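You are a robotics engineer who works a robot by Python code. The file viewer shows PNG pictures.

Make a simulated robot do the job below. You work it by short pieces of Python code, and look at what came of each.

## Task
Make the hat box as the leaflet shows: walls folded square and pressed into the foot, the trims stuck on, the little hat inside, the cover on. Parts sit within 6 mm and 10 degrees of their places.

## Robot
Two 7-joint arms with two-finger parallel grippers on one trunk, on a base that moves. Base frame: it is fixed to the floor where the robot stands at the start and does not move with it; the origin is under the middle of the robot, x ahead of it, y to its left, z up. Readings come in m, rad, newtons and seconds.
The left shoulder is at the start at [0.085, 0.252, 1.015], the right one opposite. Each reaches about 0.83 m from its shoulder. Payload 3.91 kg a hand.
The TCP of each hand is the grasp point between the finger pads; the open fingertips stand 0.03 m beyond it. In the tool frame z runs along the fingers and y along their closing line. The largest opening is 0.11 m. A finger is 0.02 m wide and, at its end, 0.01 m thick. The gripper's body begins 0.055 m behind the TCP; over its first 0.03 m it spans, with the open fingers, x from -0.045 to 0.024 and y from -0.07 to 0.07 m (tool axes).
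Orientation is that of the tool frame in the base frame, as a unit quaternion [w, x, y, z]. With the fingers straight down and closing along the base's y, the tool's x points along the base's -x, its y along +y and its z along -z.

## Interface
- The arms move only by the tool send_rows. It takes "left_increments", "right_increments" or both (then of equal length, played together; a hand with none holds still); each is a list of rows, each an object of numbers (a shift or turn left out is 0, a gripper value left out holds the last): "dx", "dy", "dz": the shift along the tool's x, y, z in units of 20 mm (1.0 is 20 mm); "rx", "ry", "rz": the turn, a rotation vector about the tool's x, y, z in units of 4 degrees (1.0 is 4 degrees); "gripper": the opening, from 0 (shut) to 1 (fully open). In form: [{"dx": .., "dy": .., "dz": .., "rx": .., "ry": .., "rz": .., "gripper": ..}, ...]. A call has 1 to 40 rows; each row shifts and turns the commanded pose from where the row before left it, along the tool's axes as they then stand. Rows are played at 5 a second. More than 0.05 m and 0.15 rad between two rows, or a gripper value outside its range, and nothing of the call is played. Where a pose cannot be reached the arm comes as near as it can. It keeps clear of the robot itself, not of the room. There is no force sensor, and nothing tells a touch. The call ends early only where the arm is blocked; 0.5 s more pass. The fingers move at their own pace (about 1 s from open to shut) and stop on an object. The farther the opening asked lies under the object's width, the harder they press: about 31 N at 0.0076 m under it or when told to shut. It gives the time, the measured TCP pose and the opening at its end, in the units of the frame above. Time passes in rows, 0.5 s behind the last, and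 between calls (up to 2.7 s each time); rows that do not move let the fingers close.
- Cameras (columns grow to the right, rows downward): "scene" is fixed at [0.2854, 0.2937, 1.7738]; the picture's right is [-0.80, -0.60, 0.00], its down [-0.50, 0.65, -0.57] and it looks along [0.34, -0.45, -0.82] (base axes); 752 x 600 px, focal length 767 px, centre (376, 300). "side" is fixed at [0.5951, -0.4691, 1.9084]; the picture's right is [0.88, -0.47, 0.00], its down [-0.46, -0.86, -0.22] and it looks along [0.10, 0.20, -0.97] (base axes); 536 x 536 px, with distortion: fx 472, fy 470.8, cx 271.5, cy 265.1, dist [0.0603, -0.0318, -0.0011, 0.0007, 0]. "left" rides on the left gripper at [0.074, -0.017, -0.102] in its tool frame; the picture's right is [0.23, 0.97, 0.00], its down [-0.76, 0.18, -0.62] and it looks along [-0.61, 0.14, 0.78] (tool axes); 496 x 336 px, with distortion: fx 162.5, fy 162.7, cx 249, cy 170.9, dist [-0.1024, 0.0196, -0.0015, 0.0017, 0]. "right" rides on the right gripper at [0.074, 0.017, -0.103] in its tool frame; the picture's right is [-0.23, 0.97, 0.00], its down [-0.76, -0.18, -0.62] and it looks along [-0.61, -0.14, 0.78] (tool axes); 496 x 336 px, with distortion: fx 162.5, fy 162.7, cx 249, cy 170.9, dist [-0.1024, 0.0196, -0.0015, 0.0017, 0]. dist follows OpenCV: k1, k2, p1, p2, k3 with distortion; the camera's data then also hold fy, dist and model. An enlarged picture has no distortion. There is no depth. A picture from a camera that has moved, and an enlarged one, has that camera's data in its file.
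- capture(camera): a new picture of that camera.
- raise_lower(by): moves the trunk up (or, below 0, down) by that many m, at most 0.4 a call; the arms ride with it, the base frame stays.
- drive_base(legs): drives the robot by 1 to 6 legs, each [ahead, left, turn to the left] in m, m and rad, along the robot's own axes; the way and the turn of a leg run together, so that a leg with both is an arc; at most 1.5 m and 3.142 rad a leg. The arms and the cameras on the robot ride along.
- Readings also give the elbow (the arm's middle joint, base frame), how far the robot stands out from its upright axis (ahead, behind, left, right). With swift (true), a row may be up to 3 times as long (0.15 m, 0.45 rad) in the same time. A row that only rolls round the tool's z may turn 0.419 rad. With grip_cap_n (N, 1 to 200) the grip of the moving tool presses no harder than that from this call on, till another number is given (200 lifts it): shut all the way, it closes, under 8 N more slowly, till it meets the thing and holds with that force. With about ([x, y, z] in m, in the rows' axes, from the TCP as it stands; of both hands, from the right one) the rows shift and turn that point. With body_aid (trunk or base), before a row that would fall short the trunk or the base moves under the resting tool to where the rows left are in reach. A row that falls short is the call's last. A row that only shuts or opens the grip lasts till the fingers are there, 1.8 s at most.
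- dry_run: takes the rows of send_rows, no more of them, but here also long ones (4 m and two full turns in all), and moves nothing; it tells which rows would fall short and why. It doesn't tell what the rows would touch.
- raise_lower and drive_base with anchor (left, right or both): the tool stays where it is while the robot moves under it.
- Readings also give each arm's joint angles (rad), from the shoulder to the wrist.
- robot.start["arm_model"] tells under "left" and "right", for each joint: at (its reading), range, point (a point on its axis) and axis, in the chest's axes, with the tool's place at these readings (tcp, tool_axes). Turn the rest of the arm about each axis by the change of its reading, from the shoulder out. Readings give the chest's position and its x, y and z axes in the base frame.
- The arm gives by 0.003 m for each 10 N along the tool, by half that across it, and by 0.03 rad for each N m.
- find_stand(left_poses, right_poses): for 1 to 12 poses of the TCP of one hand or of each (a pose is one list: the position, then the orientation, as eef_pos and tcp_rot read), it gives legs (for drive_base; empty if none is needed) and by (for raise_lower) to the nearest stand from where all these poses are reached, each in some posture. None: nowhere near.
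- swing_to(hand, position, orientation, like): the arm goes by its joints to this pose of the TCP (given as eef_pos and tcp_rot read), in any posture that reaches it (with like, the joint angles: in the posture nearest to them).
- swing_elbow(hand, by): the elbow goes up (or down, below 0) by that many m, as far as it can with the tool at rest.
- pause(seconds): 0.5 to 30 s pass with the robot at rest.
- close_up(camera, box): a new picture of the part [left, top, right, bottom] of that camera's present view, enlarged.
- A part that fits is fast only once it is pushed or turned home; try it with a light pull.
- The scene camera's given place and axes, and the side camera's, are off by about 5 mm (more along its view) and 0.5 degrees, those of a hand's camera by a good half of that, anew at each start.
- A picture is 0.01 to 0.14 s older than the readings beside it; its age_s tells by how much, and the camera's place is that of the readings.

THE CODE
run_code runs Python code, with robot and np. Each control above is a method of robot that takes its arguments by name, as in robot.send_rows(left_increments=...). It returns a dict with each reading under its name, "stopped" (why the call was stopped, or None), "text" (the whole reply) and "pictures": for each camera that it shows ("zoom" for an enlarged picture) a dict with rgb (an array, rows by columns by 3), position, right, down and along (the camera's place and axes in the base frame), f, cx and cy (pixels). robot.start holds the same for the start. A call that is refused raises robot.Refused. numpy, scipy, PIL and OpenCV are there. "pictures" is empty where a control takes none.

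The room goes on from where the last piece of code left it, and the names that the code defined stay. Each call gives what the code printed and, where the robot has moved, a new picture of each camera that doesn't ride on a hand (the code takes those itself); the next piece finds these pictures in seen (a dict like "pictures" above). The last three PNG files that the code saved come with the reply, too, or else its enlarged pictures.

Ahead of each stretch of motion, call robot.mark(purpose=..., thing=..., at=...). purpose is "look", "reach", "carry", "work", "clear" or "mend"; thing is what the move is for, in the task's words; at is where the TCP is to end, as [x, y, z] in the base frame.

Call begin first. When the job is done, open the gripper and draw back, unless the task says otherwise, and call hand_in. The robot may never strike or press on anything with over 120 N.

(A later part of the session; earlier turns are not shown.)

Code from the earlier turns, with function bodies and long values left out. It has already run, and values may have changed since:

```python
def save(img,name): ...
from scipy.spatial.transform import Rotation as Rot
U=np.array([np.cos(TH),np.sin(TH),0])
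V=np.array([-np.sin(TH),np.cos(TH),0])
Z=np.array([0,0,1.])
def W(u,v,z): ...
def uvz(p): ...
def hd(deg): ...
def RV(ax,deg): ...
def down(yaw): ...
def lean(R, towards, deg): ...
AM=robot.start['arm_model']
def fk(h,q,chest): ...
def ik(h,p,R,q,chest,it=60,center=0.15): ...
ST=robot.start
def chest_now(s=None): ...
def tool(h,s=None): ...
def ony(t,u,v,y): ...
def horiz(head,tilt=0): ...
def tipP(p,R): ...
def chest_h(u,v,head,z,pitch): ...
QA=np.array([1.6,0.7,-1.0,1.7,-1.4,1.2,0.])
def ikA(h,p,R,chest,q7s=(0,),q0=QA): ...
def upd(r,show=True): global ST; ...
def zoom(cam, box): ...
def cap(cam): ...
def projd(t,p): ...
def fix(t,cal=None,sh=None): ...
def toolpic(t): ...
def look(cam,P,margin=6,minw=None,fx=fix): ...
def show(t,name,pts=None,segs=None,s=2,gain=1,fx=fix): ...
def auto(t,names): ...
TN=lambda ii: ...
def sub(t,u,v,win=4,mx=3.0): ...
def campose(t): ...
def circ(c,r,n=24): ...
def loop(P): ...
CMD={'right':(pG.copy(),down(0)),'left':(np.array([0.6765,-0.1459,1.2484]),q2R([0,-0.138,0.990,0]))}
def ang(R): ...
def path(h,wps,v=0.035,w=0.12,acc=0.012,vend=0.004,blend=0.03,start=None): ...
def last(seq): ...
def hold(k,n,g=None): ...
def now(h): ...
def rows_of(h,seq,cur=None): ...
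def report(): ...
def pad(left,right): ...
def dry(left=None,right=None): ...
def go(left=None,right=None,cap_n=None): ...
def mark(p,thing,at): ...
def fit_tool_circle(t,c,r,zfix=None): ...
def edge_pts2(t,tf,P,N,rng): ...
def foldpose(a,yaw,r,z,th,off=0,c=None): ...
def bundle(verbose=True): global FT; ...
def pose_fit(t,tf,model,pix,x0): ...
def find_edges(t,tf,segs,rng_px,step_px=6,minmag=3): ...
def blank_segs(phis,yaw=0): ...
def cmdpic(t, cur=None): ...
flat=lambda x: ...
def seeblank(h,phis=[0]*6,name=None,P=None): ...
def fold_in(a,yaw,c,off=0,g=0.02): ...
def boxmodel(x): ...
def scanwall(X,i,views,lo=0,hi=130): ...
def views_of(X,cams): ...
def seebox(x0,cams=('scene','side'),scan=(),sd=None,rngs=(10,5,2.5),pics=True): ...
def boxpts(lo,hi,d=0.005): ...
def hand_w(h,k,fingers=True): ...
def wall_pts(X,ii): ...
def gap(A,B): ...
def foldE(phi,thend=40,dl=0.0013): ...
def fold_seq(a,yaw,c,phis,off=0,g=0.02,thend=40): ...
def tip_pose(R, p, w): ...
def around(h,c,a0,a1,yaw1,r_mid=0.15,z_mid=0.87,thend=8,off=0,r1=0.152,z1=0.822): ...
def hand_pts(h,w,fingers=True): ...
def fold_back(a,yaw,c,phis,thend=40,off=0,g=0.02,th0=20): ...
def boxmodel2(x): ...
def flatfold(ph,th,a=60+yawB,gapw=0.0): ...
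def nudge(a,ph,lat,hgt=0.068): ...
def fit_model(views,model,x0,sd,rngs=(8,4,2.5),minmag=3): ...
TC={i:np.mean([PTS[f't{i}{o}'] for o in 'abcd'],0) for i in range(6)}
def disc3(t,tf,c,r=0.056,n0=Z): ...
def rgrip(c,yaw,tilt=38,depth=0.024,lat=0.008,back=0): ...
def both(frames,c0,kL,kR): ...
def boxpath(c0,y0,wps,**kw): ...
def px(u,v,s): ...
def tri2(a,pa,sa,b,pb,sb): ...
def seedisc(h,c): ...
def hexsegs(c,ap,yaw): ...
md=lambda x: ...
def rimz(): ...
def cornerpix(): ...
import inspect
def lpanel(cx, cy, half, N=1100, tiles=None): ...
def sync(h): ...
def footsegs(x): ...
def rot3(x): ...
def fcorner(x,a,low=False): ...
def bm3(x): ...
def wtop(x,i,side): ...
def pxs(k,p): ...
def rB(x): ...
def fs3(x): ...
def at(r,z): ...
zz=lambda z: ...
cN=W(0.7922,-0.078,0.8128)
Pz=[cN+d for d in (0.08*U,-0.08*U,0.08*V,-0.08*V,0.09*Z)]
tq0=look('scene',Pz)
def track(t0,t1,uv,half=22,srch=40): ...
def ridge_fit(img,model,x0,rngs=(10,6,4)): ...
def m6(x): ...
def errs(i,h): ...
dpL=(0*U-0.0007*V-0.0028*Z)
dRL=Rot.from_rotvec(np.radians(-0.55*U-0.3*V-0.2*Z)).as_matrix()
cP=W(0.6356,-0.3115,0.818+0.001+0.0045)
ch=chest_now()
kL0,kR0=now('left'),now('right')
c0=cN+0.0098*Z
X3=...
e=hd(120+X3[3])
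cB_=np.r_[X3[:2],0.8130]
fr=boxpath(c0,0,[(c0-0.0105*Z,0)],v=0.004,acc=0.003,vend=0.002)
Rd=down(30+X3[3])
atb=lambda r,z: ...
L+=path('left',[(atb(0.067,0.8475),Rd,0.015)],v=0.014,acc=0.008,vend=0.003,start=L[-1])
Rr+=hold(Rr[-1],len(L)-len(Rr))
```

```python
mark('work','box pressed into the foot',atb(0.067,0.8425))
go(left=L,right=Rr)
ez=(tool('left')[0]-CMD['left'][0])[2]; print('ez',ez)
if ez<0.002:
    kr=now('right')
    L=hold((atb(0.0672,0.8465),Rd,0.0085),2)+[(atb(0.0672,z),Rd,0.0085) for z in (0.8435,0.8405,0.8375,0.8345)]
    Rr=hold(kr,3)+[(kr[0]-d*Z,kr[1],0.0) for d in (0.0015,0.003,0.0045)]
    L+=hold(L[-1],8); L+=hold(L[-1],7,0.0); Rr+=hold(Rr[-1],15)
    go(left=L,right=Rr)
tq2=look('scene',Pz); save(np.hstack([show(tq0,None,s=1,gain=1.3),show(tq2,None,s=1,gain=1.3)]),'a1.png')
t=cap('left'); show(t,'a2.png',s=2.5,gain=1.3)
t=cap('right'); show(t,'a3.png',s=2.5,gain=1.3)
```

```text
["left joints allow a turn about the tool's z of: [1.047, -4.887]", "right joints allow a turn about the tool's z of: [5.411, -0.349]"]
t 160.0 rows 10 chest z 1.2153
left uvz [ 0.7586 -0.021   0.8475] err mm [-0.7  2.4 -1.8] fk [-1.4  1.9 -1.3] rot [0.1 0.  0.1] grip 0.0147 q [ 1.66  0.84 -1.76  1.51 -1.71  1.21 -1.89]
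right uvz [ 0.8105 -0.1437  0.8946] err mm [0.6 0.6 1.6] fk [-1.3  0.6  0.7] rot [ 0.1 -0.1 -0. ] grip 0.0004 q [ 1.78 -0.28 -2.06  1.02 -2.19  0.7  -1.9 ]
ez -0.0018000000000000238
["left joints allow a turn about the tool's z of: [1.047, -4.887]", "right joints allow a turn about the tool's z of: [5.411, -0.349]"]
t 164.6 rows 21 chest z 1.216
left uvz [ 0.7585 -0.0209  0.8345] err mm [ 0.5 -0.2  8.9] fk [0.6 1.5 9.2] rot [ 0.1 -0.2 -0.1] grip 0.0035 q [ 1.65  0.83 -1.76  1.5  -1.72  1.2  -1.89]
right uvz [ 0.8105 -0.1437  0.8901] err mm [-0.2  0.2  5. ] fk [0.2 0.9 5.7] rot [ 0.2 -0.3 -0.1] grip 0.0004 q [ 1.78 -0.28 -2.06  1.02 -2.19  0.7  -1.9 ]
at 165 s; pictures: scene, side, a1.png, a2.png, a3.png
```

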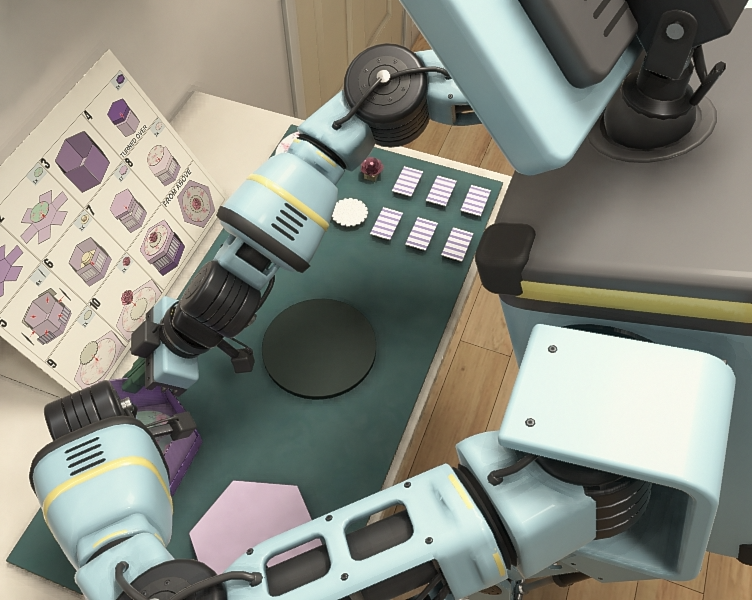

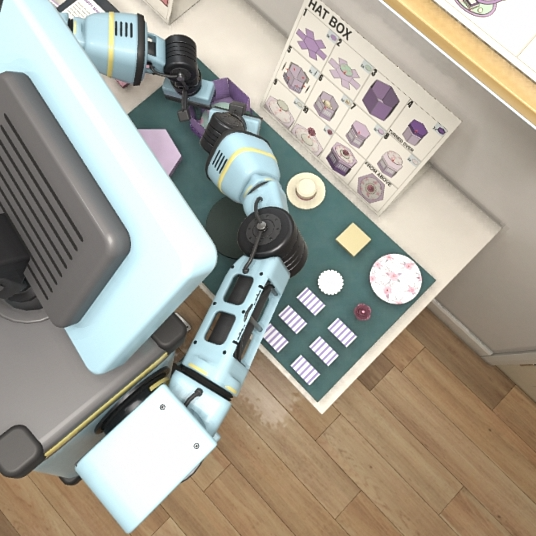

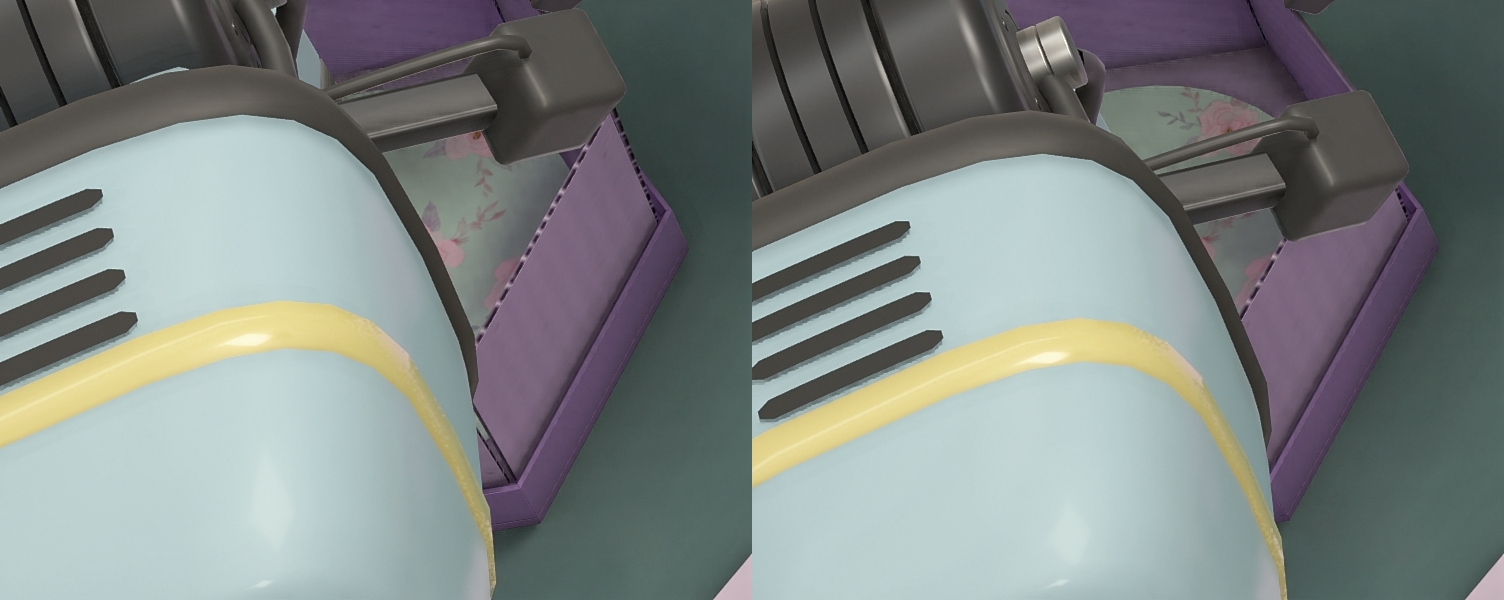

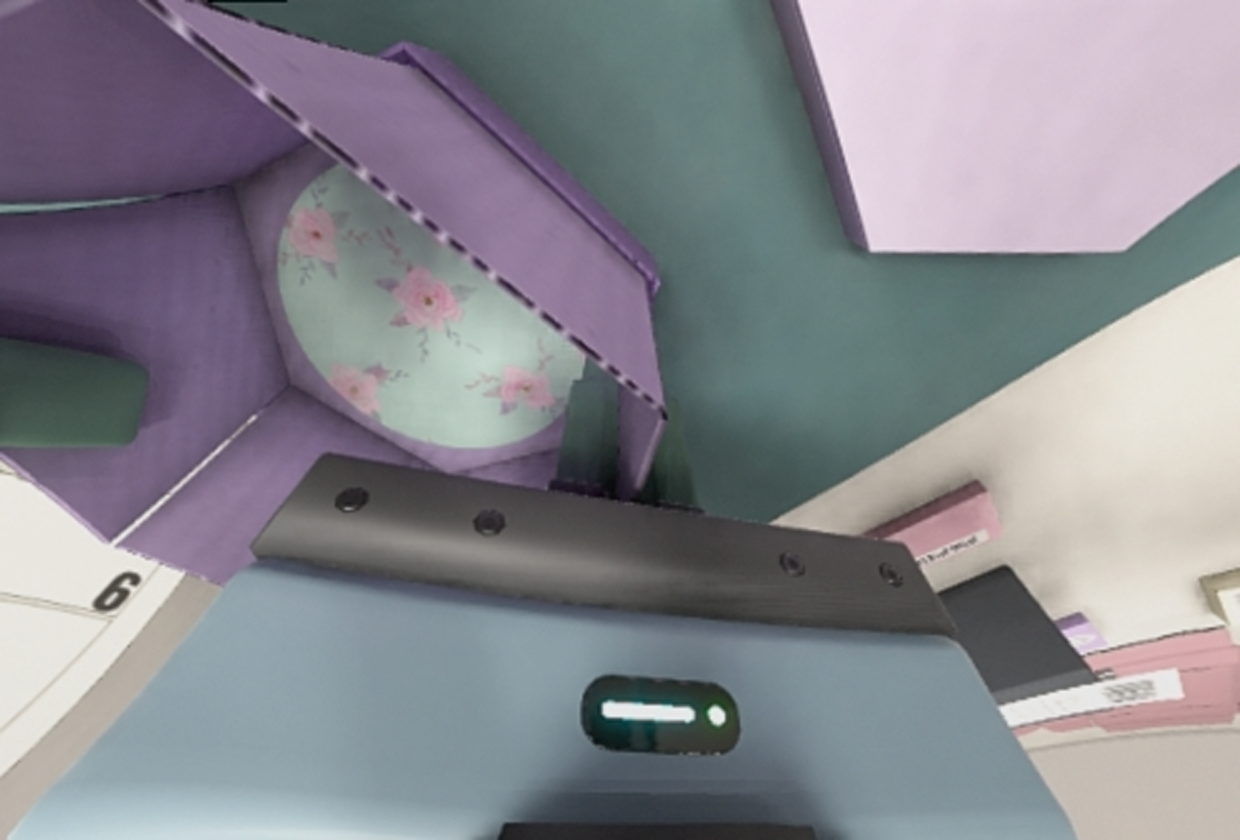

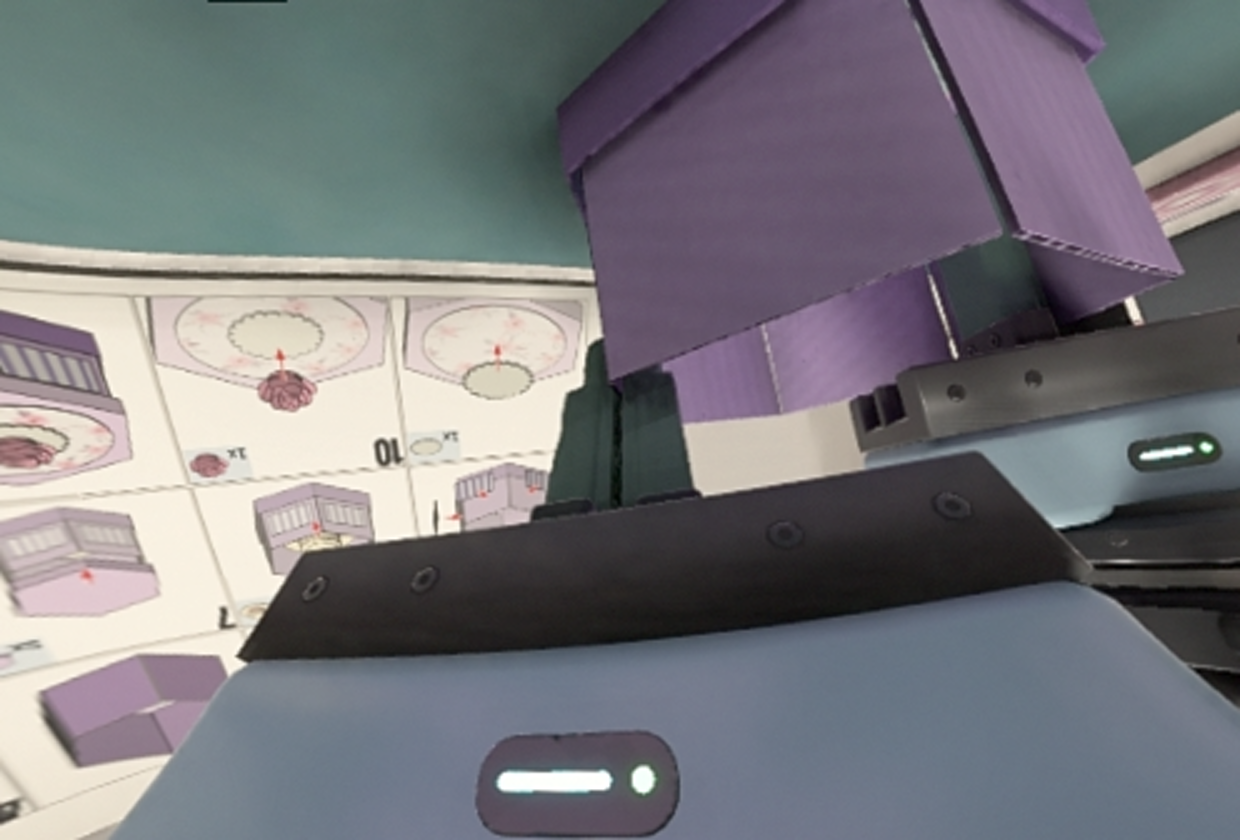

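```python
c0=np.r_[cB_[:2],0.8128]; kL0=(np.r_[CMD['left'][0][:2],0.8436],CMD['left'][1],0.0); kR0=(np.r_[CMD['right'][0][:2],0.8953],CMD['right'][1],0.0)
cP=W(0.6356,-0.3115,0.8227); dyP=-14.5
fr1=[(c0,0)]+boxpath(c0,0,[(c0+0.019*Z,0)],v=0.007,acc=0.004,vend=0.003)
fr2=boxpath(c0+0.019*Z,0,[(np.r_[cP[:2],0.8325],dyP)],v=0.025,acc=0.008,vend=0.003)
fr3=boxpath(np.r_[cP[:2],0.8325],dyP,[(cP-0.0005*Z,dyP)],v=0.004,acc=0.003,vend=0.002)
L1,R1=both(fr1,c0,kL0,kR0); L2,R2=both(fr2+fr3,c0,kL0,kR0)
print([round(ikA('left',k[0],k[1],chest_now(),(-1.8,))[0],2) for k in L2[::3]],[round(ikA('right',k[0],k[1],chest_now(),(-1.8,))[0],2) for k in R2[::3]])
mark('carry','box with foot',L2[-1][0])
go(left=[(CMD['left'][0]+0.004*Z,kL0[1],0.0)]+L1,right=[(CMD['right'][0]+0.0025*Z,kR0[1],0.0)]+R1)
tq3=look('scene',Pz); d,mx=track(tq2,tq3,(680,240),srch=50); print('foot moved px',d,mx)
save(np.hstack([show(tq2,None,s=1,gain=1.3),show(tq3,None,s=1,gain=1.3)]),'a1.png')
if d[1]<-24 and mx>0.7:
    go(left=L2,right=R2)
    Pp=[cP+d for d in (0.08*U,-0.08*U,0.08*V,-0.08*V,0.09*Z)]
    t=look('scene',Pp); show(t,'a2.png',s=1.5,gain=1.3)
```

```text
[np.float64(0.59), np.float64(0.58), np.float64(0.55), np.float64(0.53), np.float64(0.5), np.float64(0.5), np.float64(0.51)] [np.float64(0.22), np.float64(0.35), np.float64(0.35), np.float64(0.25), np.float64(0.16), np.float64(0.13), np.float64(0.11)]
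["left joints allow a turn about the tool's z of: [1.047, -4.887]", "right joints allow a turn about the tool's z of: [5.585, -0.524]"]
t 166.3 rows 6 chest z 1.2153
left uvz [ 0.7585 -0.0209  0.8626] err mm [-0.3  0.3  0.1] fk [ 0.1 -0.2 -0.1] rot [ 0.1 -0.2  0.1] grip 0.0035 q [ 1.68  0.85 -1.74  1.54 -1.71  1.24 -1.88]
right uvz [ 0.8105 -0.1437  0.9143] err mm [ 1.2 -0.9  1.8] fk [0.1 0.2 2.5] rot [ 0.2 -0.2 -0.1] grip 0.0004 q [ 1.83 -0.26 -2.03  1.07 -2.17  0.73 -1.9 ]
foot moved px [ -9.8163 -21.1538] 0.77
at 166 s; pictures: scene, side, a1.png
```

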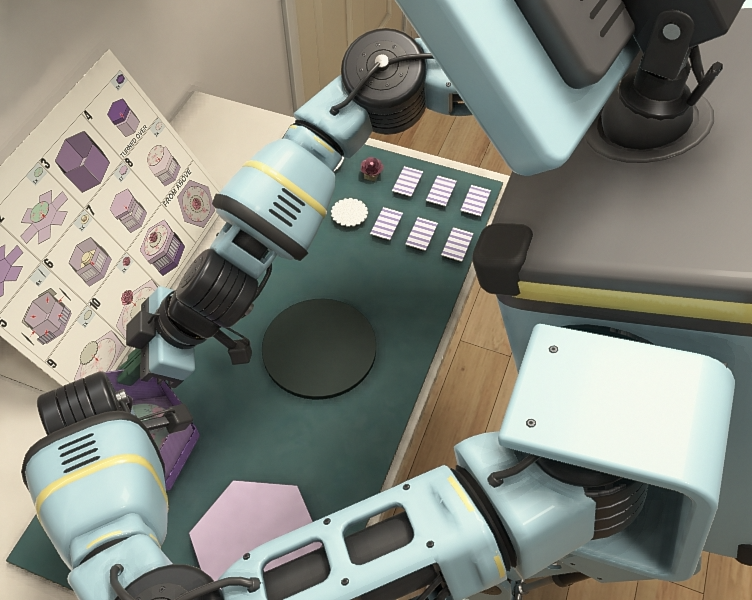

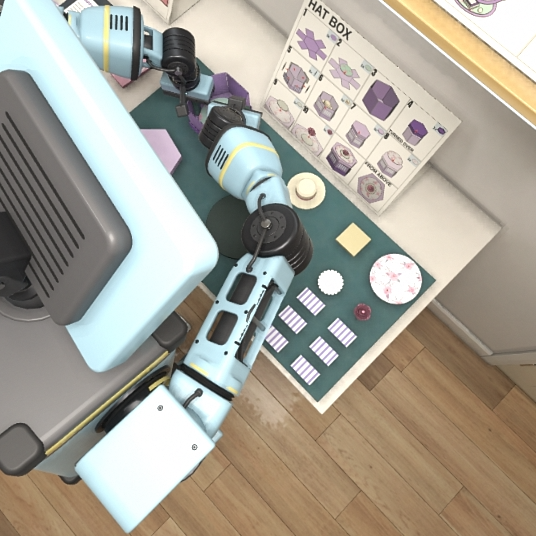

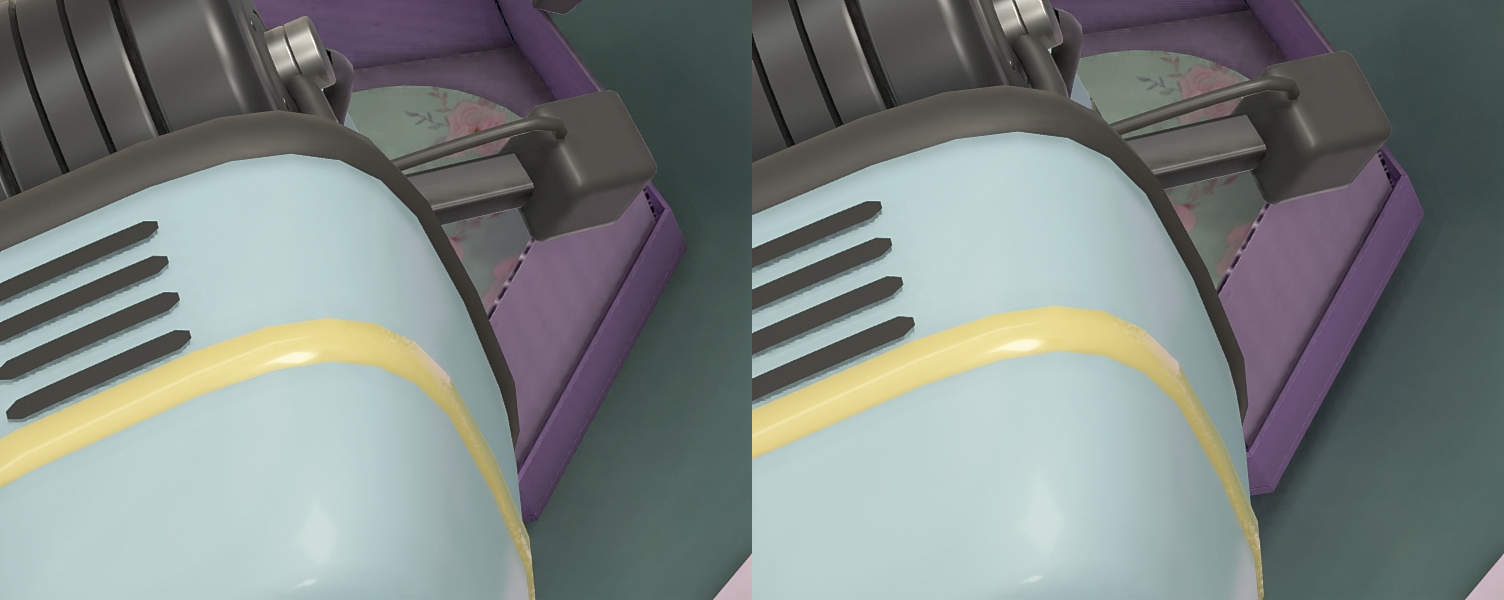

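```python
S,n=pad(L2,R2); r=robot.dry_run(**{h+'_increments':rows_of(h,s) for h,s in S.items()}); print(n,r['text'][:300])
if 'every row' in r['text']:
    mark('carry','box with foot',L2[-1][0])
    go(left=L2,right=R2)
    Pp=[cP+d for d in (0.08*U,-0.08*U,0.08*V,-0.08*V,0.09*Z)]
    t=look('scene',Pp); show(t,'a1.png',s=1.5,gain=1.3)
    t=cap('left'); show(t,'a2.png',s=2.5,gain=1.3)
    t=cap('right'); show(t,'a3.png',s=2.5,gain=1.3)
```

```text
19 every row is in reach
["left joints allow a turn about the tool's z of: [1.745, -4.712]", "right joints allow a turn about the tool's z of: [4.538, -2.443]"]
t 170.3 rows 19 chest z 1.2159
left uvz [ 0.617  -0.2469  0.853 ] err mm [-0.3 -0.2 -0.5] fk [ 0.8 -0.7  0.4] rot [ 0.3 -0.1  0.1] grip 0.0035 q [ 1.64  0.48 -1.81  1.96 -1.92  1.34 -1.31]
right uvz [ 0.6367 -0.3789  0.9047] err mm [ 0.5 -0.4  1.4] fk [ 0.7 -1.   1.5] rot [ 0.4 -0.2  0.3] grip 0.0004 q [ 1.89  0.34 -2.18  2.26 -2.74  1.33 -1.15]
at 170 s; pictures: scene, side, a1.png, a2.png, a3.png
```

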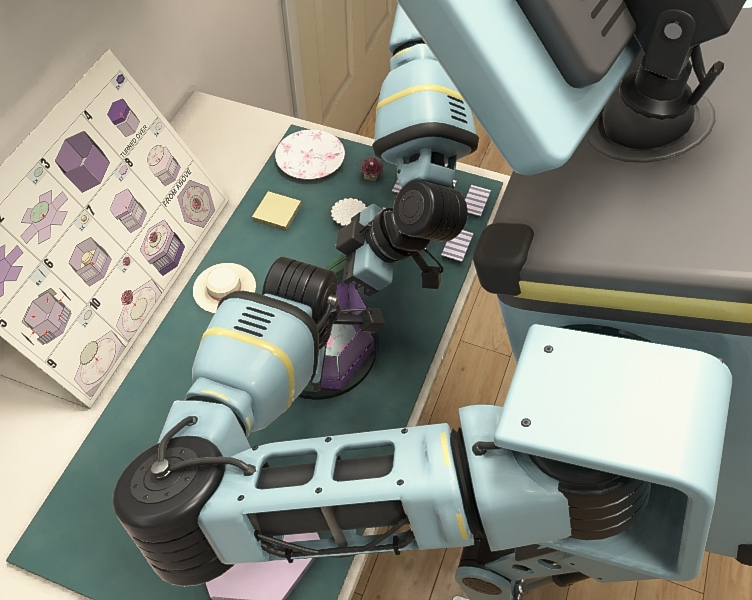

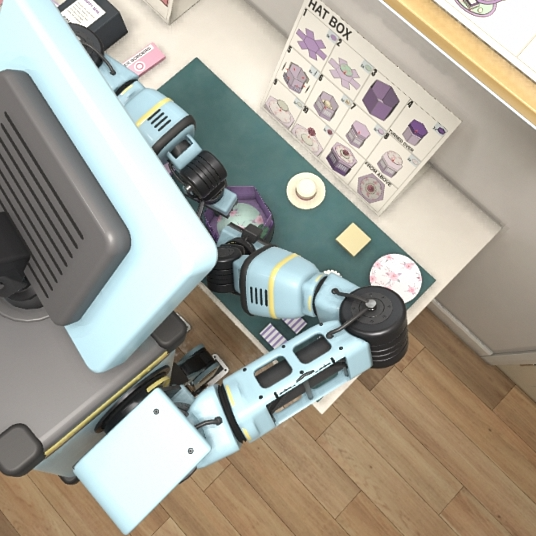

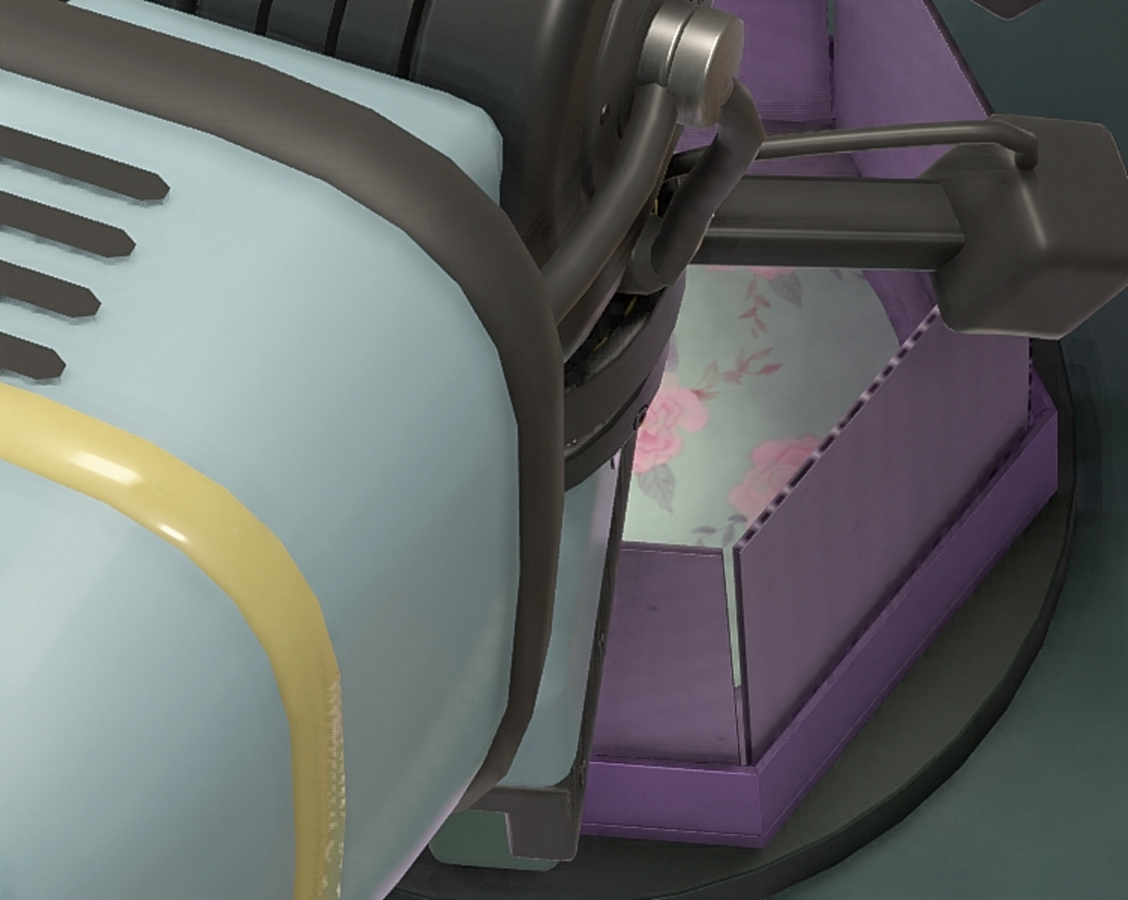

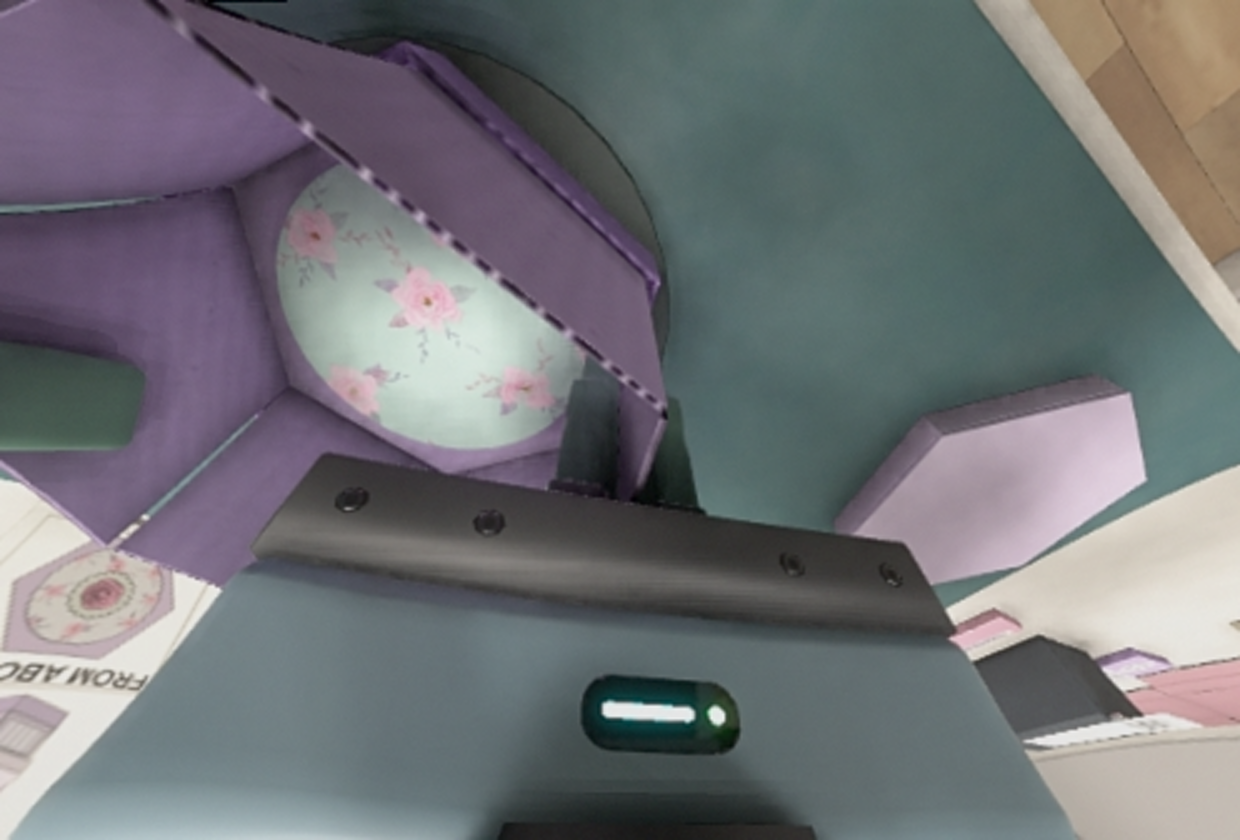

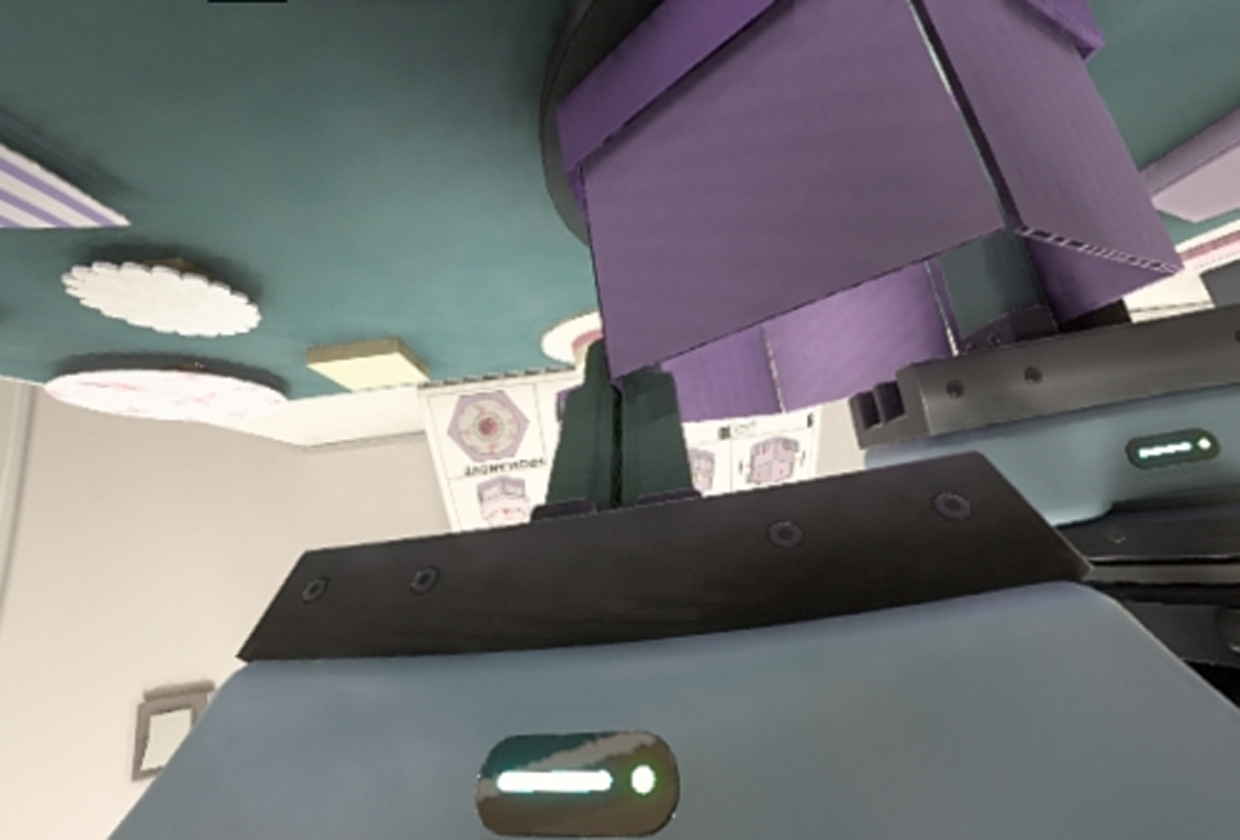

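```python
kl,kr=now('left'),now('right')
L=[(kl[0]-0.001*Z,kl[1],0.0)]+hold((kl[0]-0.001*Z,kl[1],0.012),2); Rr=hold((kr[0]-0.001*Z,kr[1],0.0),3)
eP=hd(120+0.5+dyP)
L+=path('left',[(kl[0]+0.034*Z-0.0012*eP,kl[1],0.012)],v=0.014,acc=0.01,start=L[-1]); L+=hold(L[-1],3,0.0)
mark('reach','box wall',L[-1][0]); go(left=L,right=Rr)
tp0=look('scene',Pp); kl,kr=now('left'),now('right')
mark('work','pull test of the foot',kl[0]+0.006*Z)
go(left=[(kl[0]+d*Z,kl[1],0.0) for d in (0.001,0.003,0.005,0.006)],right=[(kr[0]+d*Z,kr[1],0.0) for d in (0.001,0.003,0.005,0.006)])
tp1=look('scene',Pp)
for nm,uv in (('foot',(505,555)),('foot2',(700,320)),('walltop',(495,362))): print(nm,track(tp0,tp1,uv,half=18,srch=25))
save(np.hstack([show(tp0,None,s=1.5,gain=1.3)[:,450:],show(tp1,None,s=1.5,gain=1.3)[:,450:]]),'a1.png')
```

```text
["left joints allow a turn about the tool's z of: [1.745, -4.538]", "right joints allow a turn about the tool's z of: [4.538, -2.443]"]
t 173.5 rows 10 chest z 1.2158
left uvz [ 0.6174 -0.2481  0.887 ] err mm [-0.5  0.8  2.2] fk [ 0.6 -0.4  0. ] rot [ 0.  -0.1 -0.1] grip 0.0007 q [ 1.69  0.5  -1.77  2.01 -1.86  1.38 -1.3 ]
right uvz [ 0.6367 -0.3789  0.9037] err mm [0.3 0.1 2.1] fk [ 0.9 -0.6  1.9] rot [ 0.3 -0.3  0.1] grip 0.0004 q [ 1.89  0.34 -2.18  2.26 -2.74  1.33 -1.15]
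["left joints allow a turn about the tool's z of: [1.745, -4.538]", "right joints allow a turn about the tool's z of: [4.712, -2.443]"]
t 174.7 rows 4 chest z 1.2158
left uvz [ 0.6174 -0.2481  0.893 ] err mm [ 0.3 -0.2 -2.2] fk [ 0.9 -0.3 -1.3] rot [-0.1 -0.1 -0.1] grip 0.0007 q [ 1.69  0.5  -1.76  2.01 -1.85  1.39 -1.3 ]
right uvz [ 0.6367 -0.3789  0.9097] err mm [ 0.4 -0.2  1.5] fk [ 1.6 -1.6  1.2] rot [ 0.4 -0.1 -0. ] grip 0.0005 q [ 1.9   0.35 -2.17  2.26 -2.73  1.33 -1.15]
foot (array([-0.7697,  0.0482], dtype=float32), 0.98)
foot2 (array([-0.1194,  0.0687], dtype=float32), 0.99)
walltop (array([ -1.9047, -12.1775], dtype=float32), 0.98)
at 175 s; pictures: scene, side, a1.png
```

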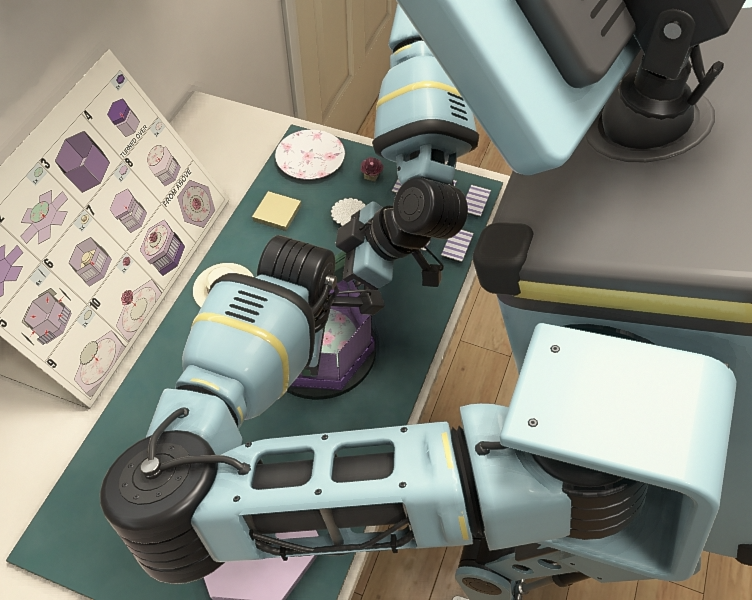

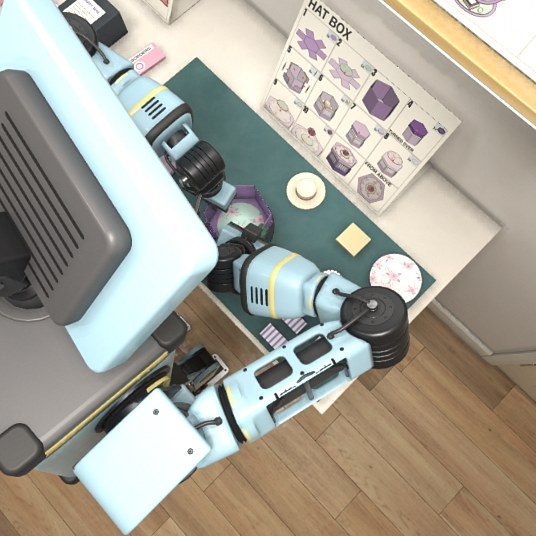

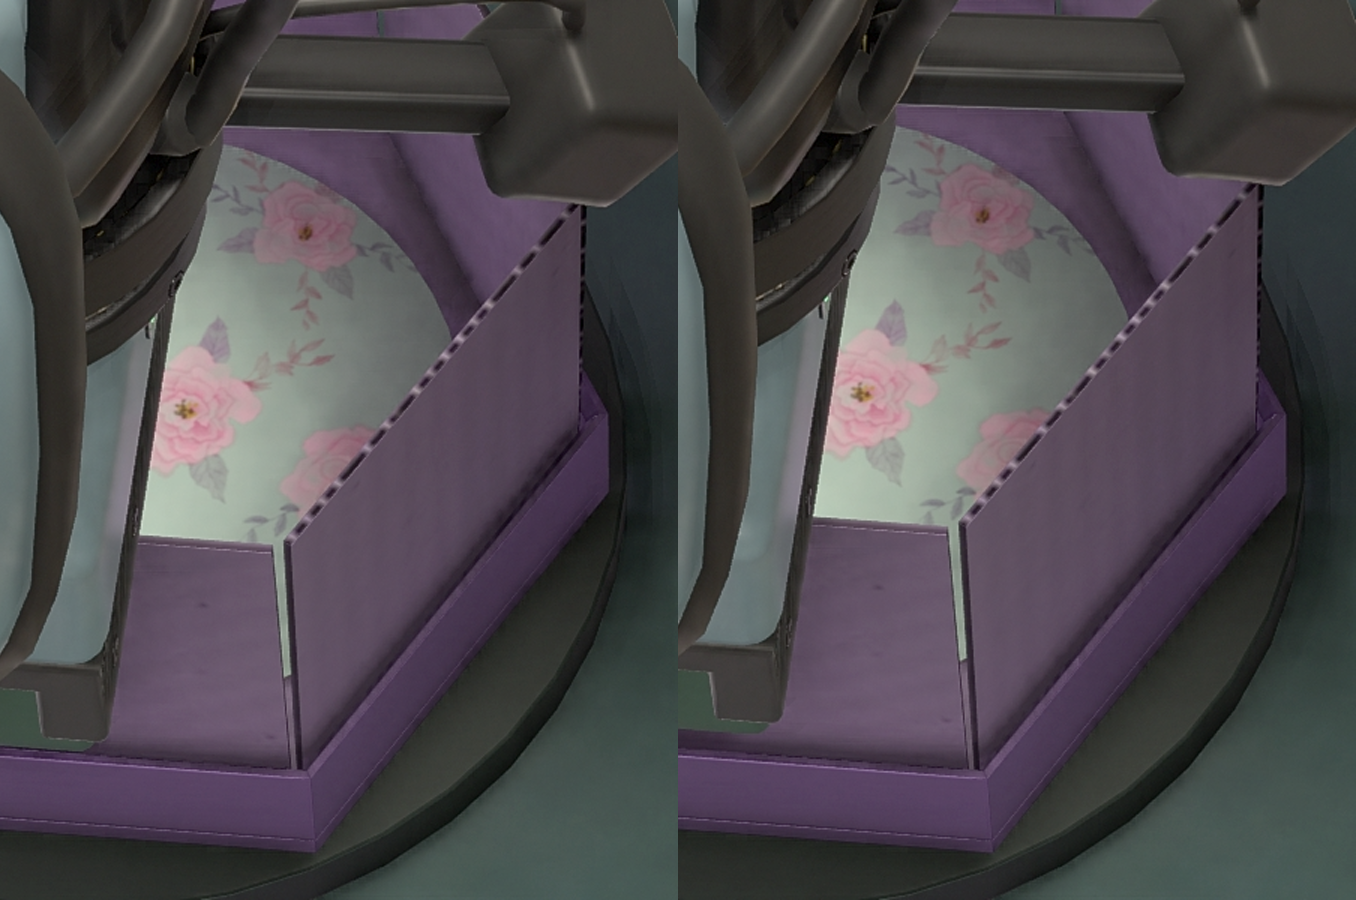

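```python
kl,kr=now('left'),now('right')
zl=kl[0][2]-0.006+0.0005; zr=kr[0][2]-0.006+0.002   # unloaded seat heights
Rt=kr[1]; Cm=Rt@np.diag([0.17e-3,0.17e-3,0.3e-3])@Rt.T
def presspose(F): return (np.r_[kl[0][:2],zl-0.3e-3*F],kl[1],0.0),(np.r_[kr[0][:2],zr]+Cm@(-F*Z),kr[1],0.0)
seq=[((np.r_[kl[0][:2],zl+0.002],kl[1],0.0),(np.r_[kr[0][:2],zr+0.002],kr[1],0.0))]+[presspose(F) for F in (0,8,16,24,31,37,37,37,37)]
mark('work','box pressed into the foot',seq[-1][0][0])
go(left=[s[0] for s in seq],right=[s[1] for s in seq],cap_n=200)
tp2=look('scene',Pp)
seq=[presspose(F) for F in (24,10,0)]+[((np.r_[kl[0][:2],zl+d],kl[1],0.0),(np.r_[kr[0][:2],zr+d],kr[1],0.0)) for d in (0.002,0.004)]
go(left=[s[0] for s in seq],right=[s[1] for s in seq])
tp3=look('scene',Pp)
for nm,uv in (('foot',(505,555)),('foot2',(700,320)),('walltop',(495,362)),('rose',(504,155))): print(nm,track(tp0,tp2,uv,half=18,srch=25),track(tp0,tp3,uv,half=18,srch=25))
save(np.hstack([show(tp2,None,s=1.5,gain=1.3)[:,450:],show(tp3,None,s=1.5,gain=1.3)[:,450:]]),'a1.png')
```

```text
["left joints allow a turn about the tool's z of: [1.745, -4.712]", "right joints allow a turn about the tool's z of: [4.538, -2.269]"]
t 176.8 rows 10 chest z 1.2165
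left uvz [ 0.6174 -0.2481  0.8764] err mm [-1.   0.2  7.4] fk [-1.1 -1.6  9.7] rot [ 0.2 -0.3  0.1] grip 0.0007 q [ 1.68  0.49 -1.77  2.   -1.87  1.38 -1.31]
right uvz [ 0.639  -0.3782  0.8968] err mm [-0.9 -0.6  8.6] fk [-3.5 -1.4  8.5] rot [ 0.3 -0.4  0.2] grip 0.0004 q [ 1.88  0.34 -2.18  2.25 -2.74  1.32 -1.16]
["left joints allow a turn about the tool's z of: [1.745, -4.538]", "right joints allow a turn about the tool's z of: [4.712, -2.443]"]
t 178.1 rows 5 chest z 1.2149
left uvz [ 0.6174 -0.2481  0.8915] err mm [-0.7 -1.1 -2.1] fk [ 0.1 -0.4 -1.5] rot [ 0.  -0.1  0.1] grip 0.0007 q [ 1.69  0.5  -1.76  2.01 -1.86  1.39 -1.3 ]
right uvz [ 0.6367 -0.3789  0.9097] err mm [ 0.7 -0.4 -0.1] fk [ 0.8 -0.7 -0.6] rot [ 0.5 -0.2  0.3] grip 0.0005 q [ 1.9   0.35 -2.17  2.26 -2.73  1.33 -1.16]
foot (array([-2.0073,  0.0519], dtype=float32), 0.96) (array([-0.5583, -1.9926], dtype=float32), 0.95)
foot2 (array([-1.8217, -0.1051], dtype=float32), 0.97) (array([-0.2774, -2.136 ], dtype=float32), 0.98)
walltop (array([0.2069, 5.485 ], dtype=float32), 0.9) (array([ -0.0061, -10.0909], dtype=float32), 0.98)
rose (array([-2.7861,  0.5842], dtype=float32), 0.97) (array([ -0.3799, -12.0548], dtype=float32), 0.98)
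at 178 s; pictures: scene, side, a1.png
```

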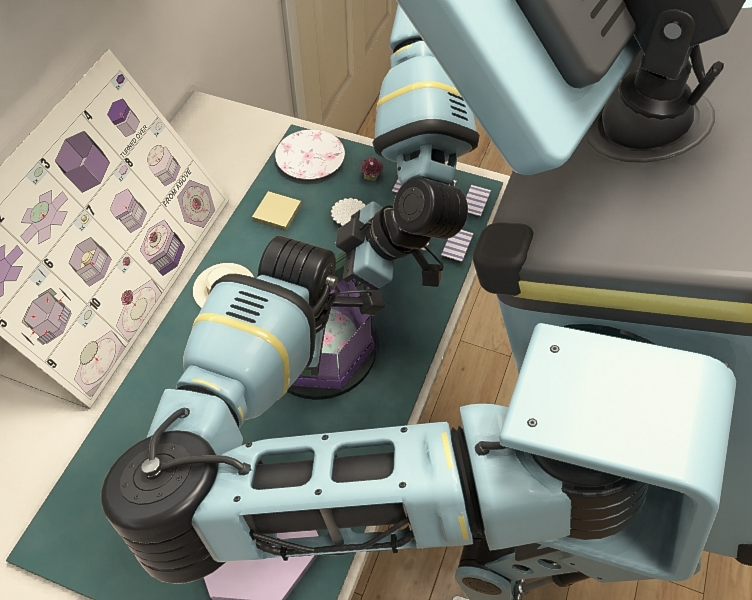

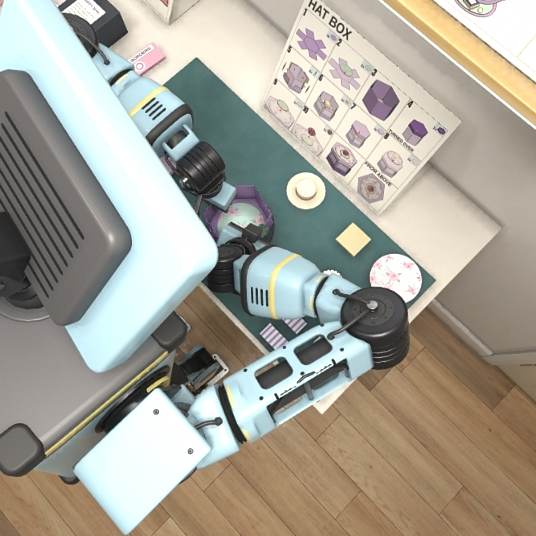

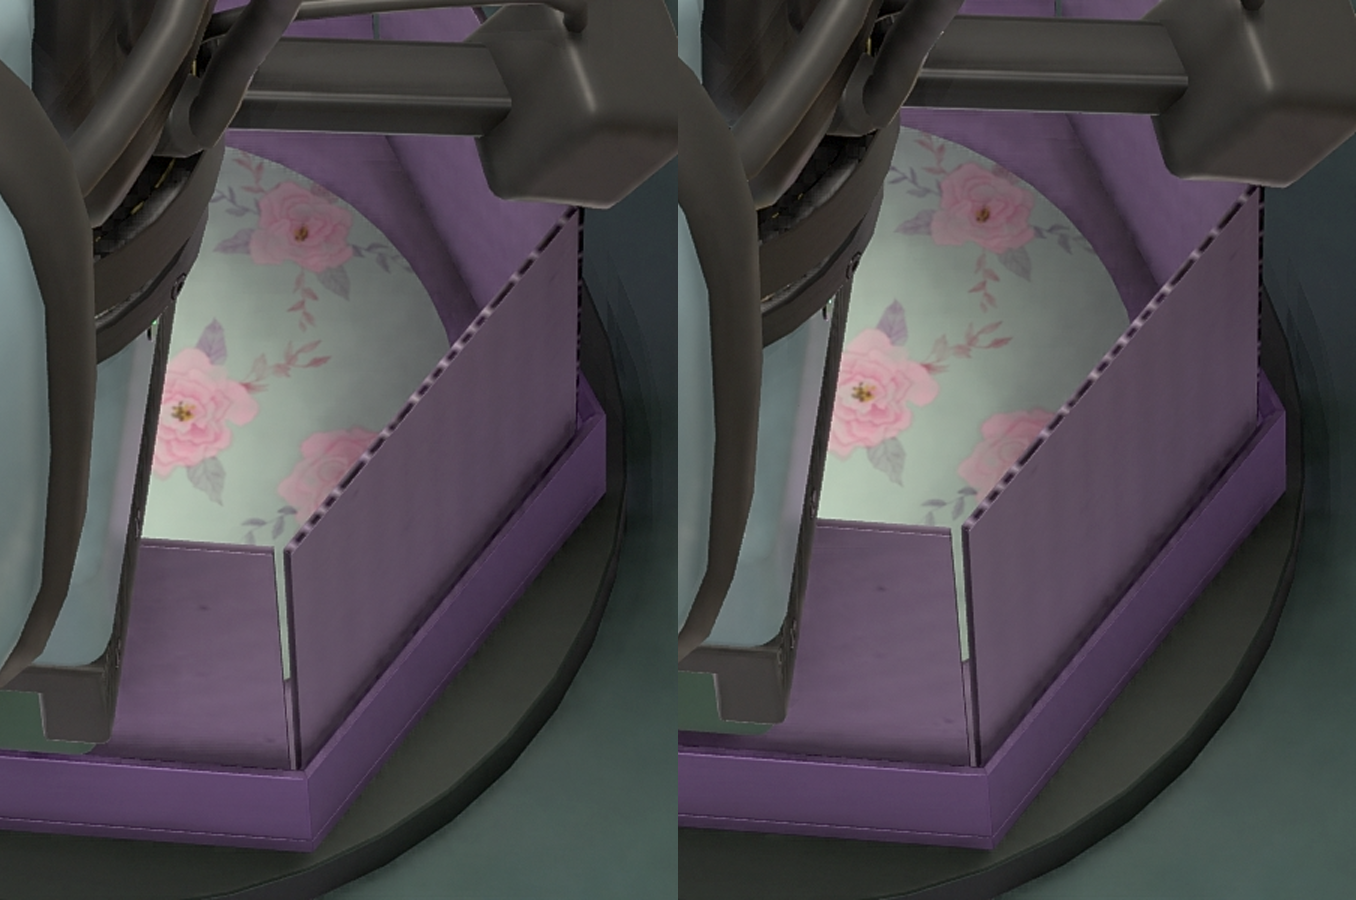

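```python
TAU=8; RP=RV(V,90)@horiz(0,TAU); TOFF=0.003; D0=0.0015
print(uvz(RP[:,0]),uvz(RP[:,2]))
def pickpose(c,R=RP,up=0):   # c: centre of the trim's top face
    return c+TOFF*U-(0.001+D0-up)*Z-0.03*R[:,2]
TCc={i:TC[i]+0.001*Z for i in TC}
cX=W(0.6356,-0.3115,0.8232); yX=-14.0; XB=np.r_[cX,yX,[90]*6]
def lpose(X,head,z,r=0.0657): return np.r_[(X[:3]+r*hd(head))[:2],z],down(head-90)
def check(L,Rr,X,obst=None):
    S,n=pad(L,Rr); WPt=wall_pts(X,range(6)); out=[]
    for a,b in zip(S['left'],S['right']):
        A,B=hand_w('left',a),hand_w('right',b); out.append((gap(A,B),gap(A,WPt),gap(B,WPt),round((B[:,2].min()-0.823)*1000)))
    out=np.array(out); print('hands',out[:,0].tolist()); print('L-wall',out[:,1].tolist()); print('R-wall',out[:,2].tolist()); print('R over trims',out[:,3].tolist()); return out
kl,kr=now('left'),now('right')
a=(np.r_[kl[0][:2],zl],kl[1],0.0); b=(np.r_[kr[0][:2],zr-0.0005],kr[1],0.0)
L=[(a[0]+0.002*Z,a[1],0.0),a,(a[0]-0.001*Z,a[1],0.0)]; Rr=[(b[0]+0.002*Z,b[1],0.0),b,(b[0]-0.001*Z,b[1],0.0)]
L+=hold(L[-1],2,0.016); Rr+=hold(Rr[-1],2,0.016)
pH=pickpose(TCc[0],up=0.03)
Rr+=path('right',[(b[0]+0.045*Z,b[1],0.016),(W(0.60,-0.45,0.965),lean(down(-35),-150,15),0.04),(W(0.55,-0.53,0.95),down(-110),0.07),(pH+0.02*Z,RP,0.072),(pH,RP,0.072)],v=0.04,w=0.14,acc=0.014,blend=0.02,start=Rr[-1])
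pl_,Rl2=lpose(XB,240+yX,0.952)
L+=path('left',[(a[0]+0.07*Z,a[1],0.016)],v=0.02,acc=0.01,vend=0.008,start=L[-1])
L+=path('left',[(W(0.585,-0.29,0.958),down(76),0.02),(pl_,Rl2,0.02)],v=0.035,w=0.13,acc=0.01,blend=0.03,start=L[-1])
o=check(L,Rr,XB); print(len(L),len(Rr)); dry(L,Rr)
```

```text
[ 0.9903  0.     -0.1392] [-0.1392 -0.     -0.9903]
hands [15, 15, 15, 15, 15, 15, 15, 16, 22, 32, 41, 49, 55, 48, 38, 30, 20, 11, 5, 3, 2, 2, 6, 16, 27, 36, 47, 56, 66, 70, 70, 72, 76, 80, 82, 83]
L-wall [1, 1, 1, 7, 7, 7, 7, 7, 13, 25, 25, 25, 25, 24, 24, 25, 25, 25, 25, 25, 24, 23, 23, 22, 21, 20, 20, 20, 21, 21, 21, 21, 21, 21, 21, 21]
R-wall [1, 1, 1, 7, 7, 8, 8, 18, 20, 23, 27, 30, 35, 42, 49, 55, 61, 70, 79, 90, 102, 115, 129, 142, 153, 148, 146, 146, 149, 152, 148, 146, 145, 144, 141, 140]
R over trims [55, 53, 52, 52, 52, 61, 78, 97, 98, 99, 99, 100, 101, 102, 104, 104, 102, 101, 100, 99, 99, 98, 98, 97, 95, 89, 83, 77, 71, 65, 59, 54, 49, 43, 32, 25]
30 36
every row is in reach
at 178 s; pictures: scene, side
```

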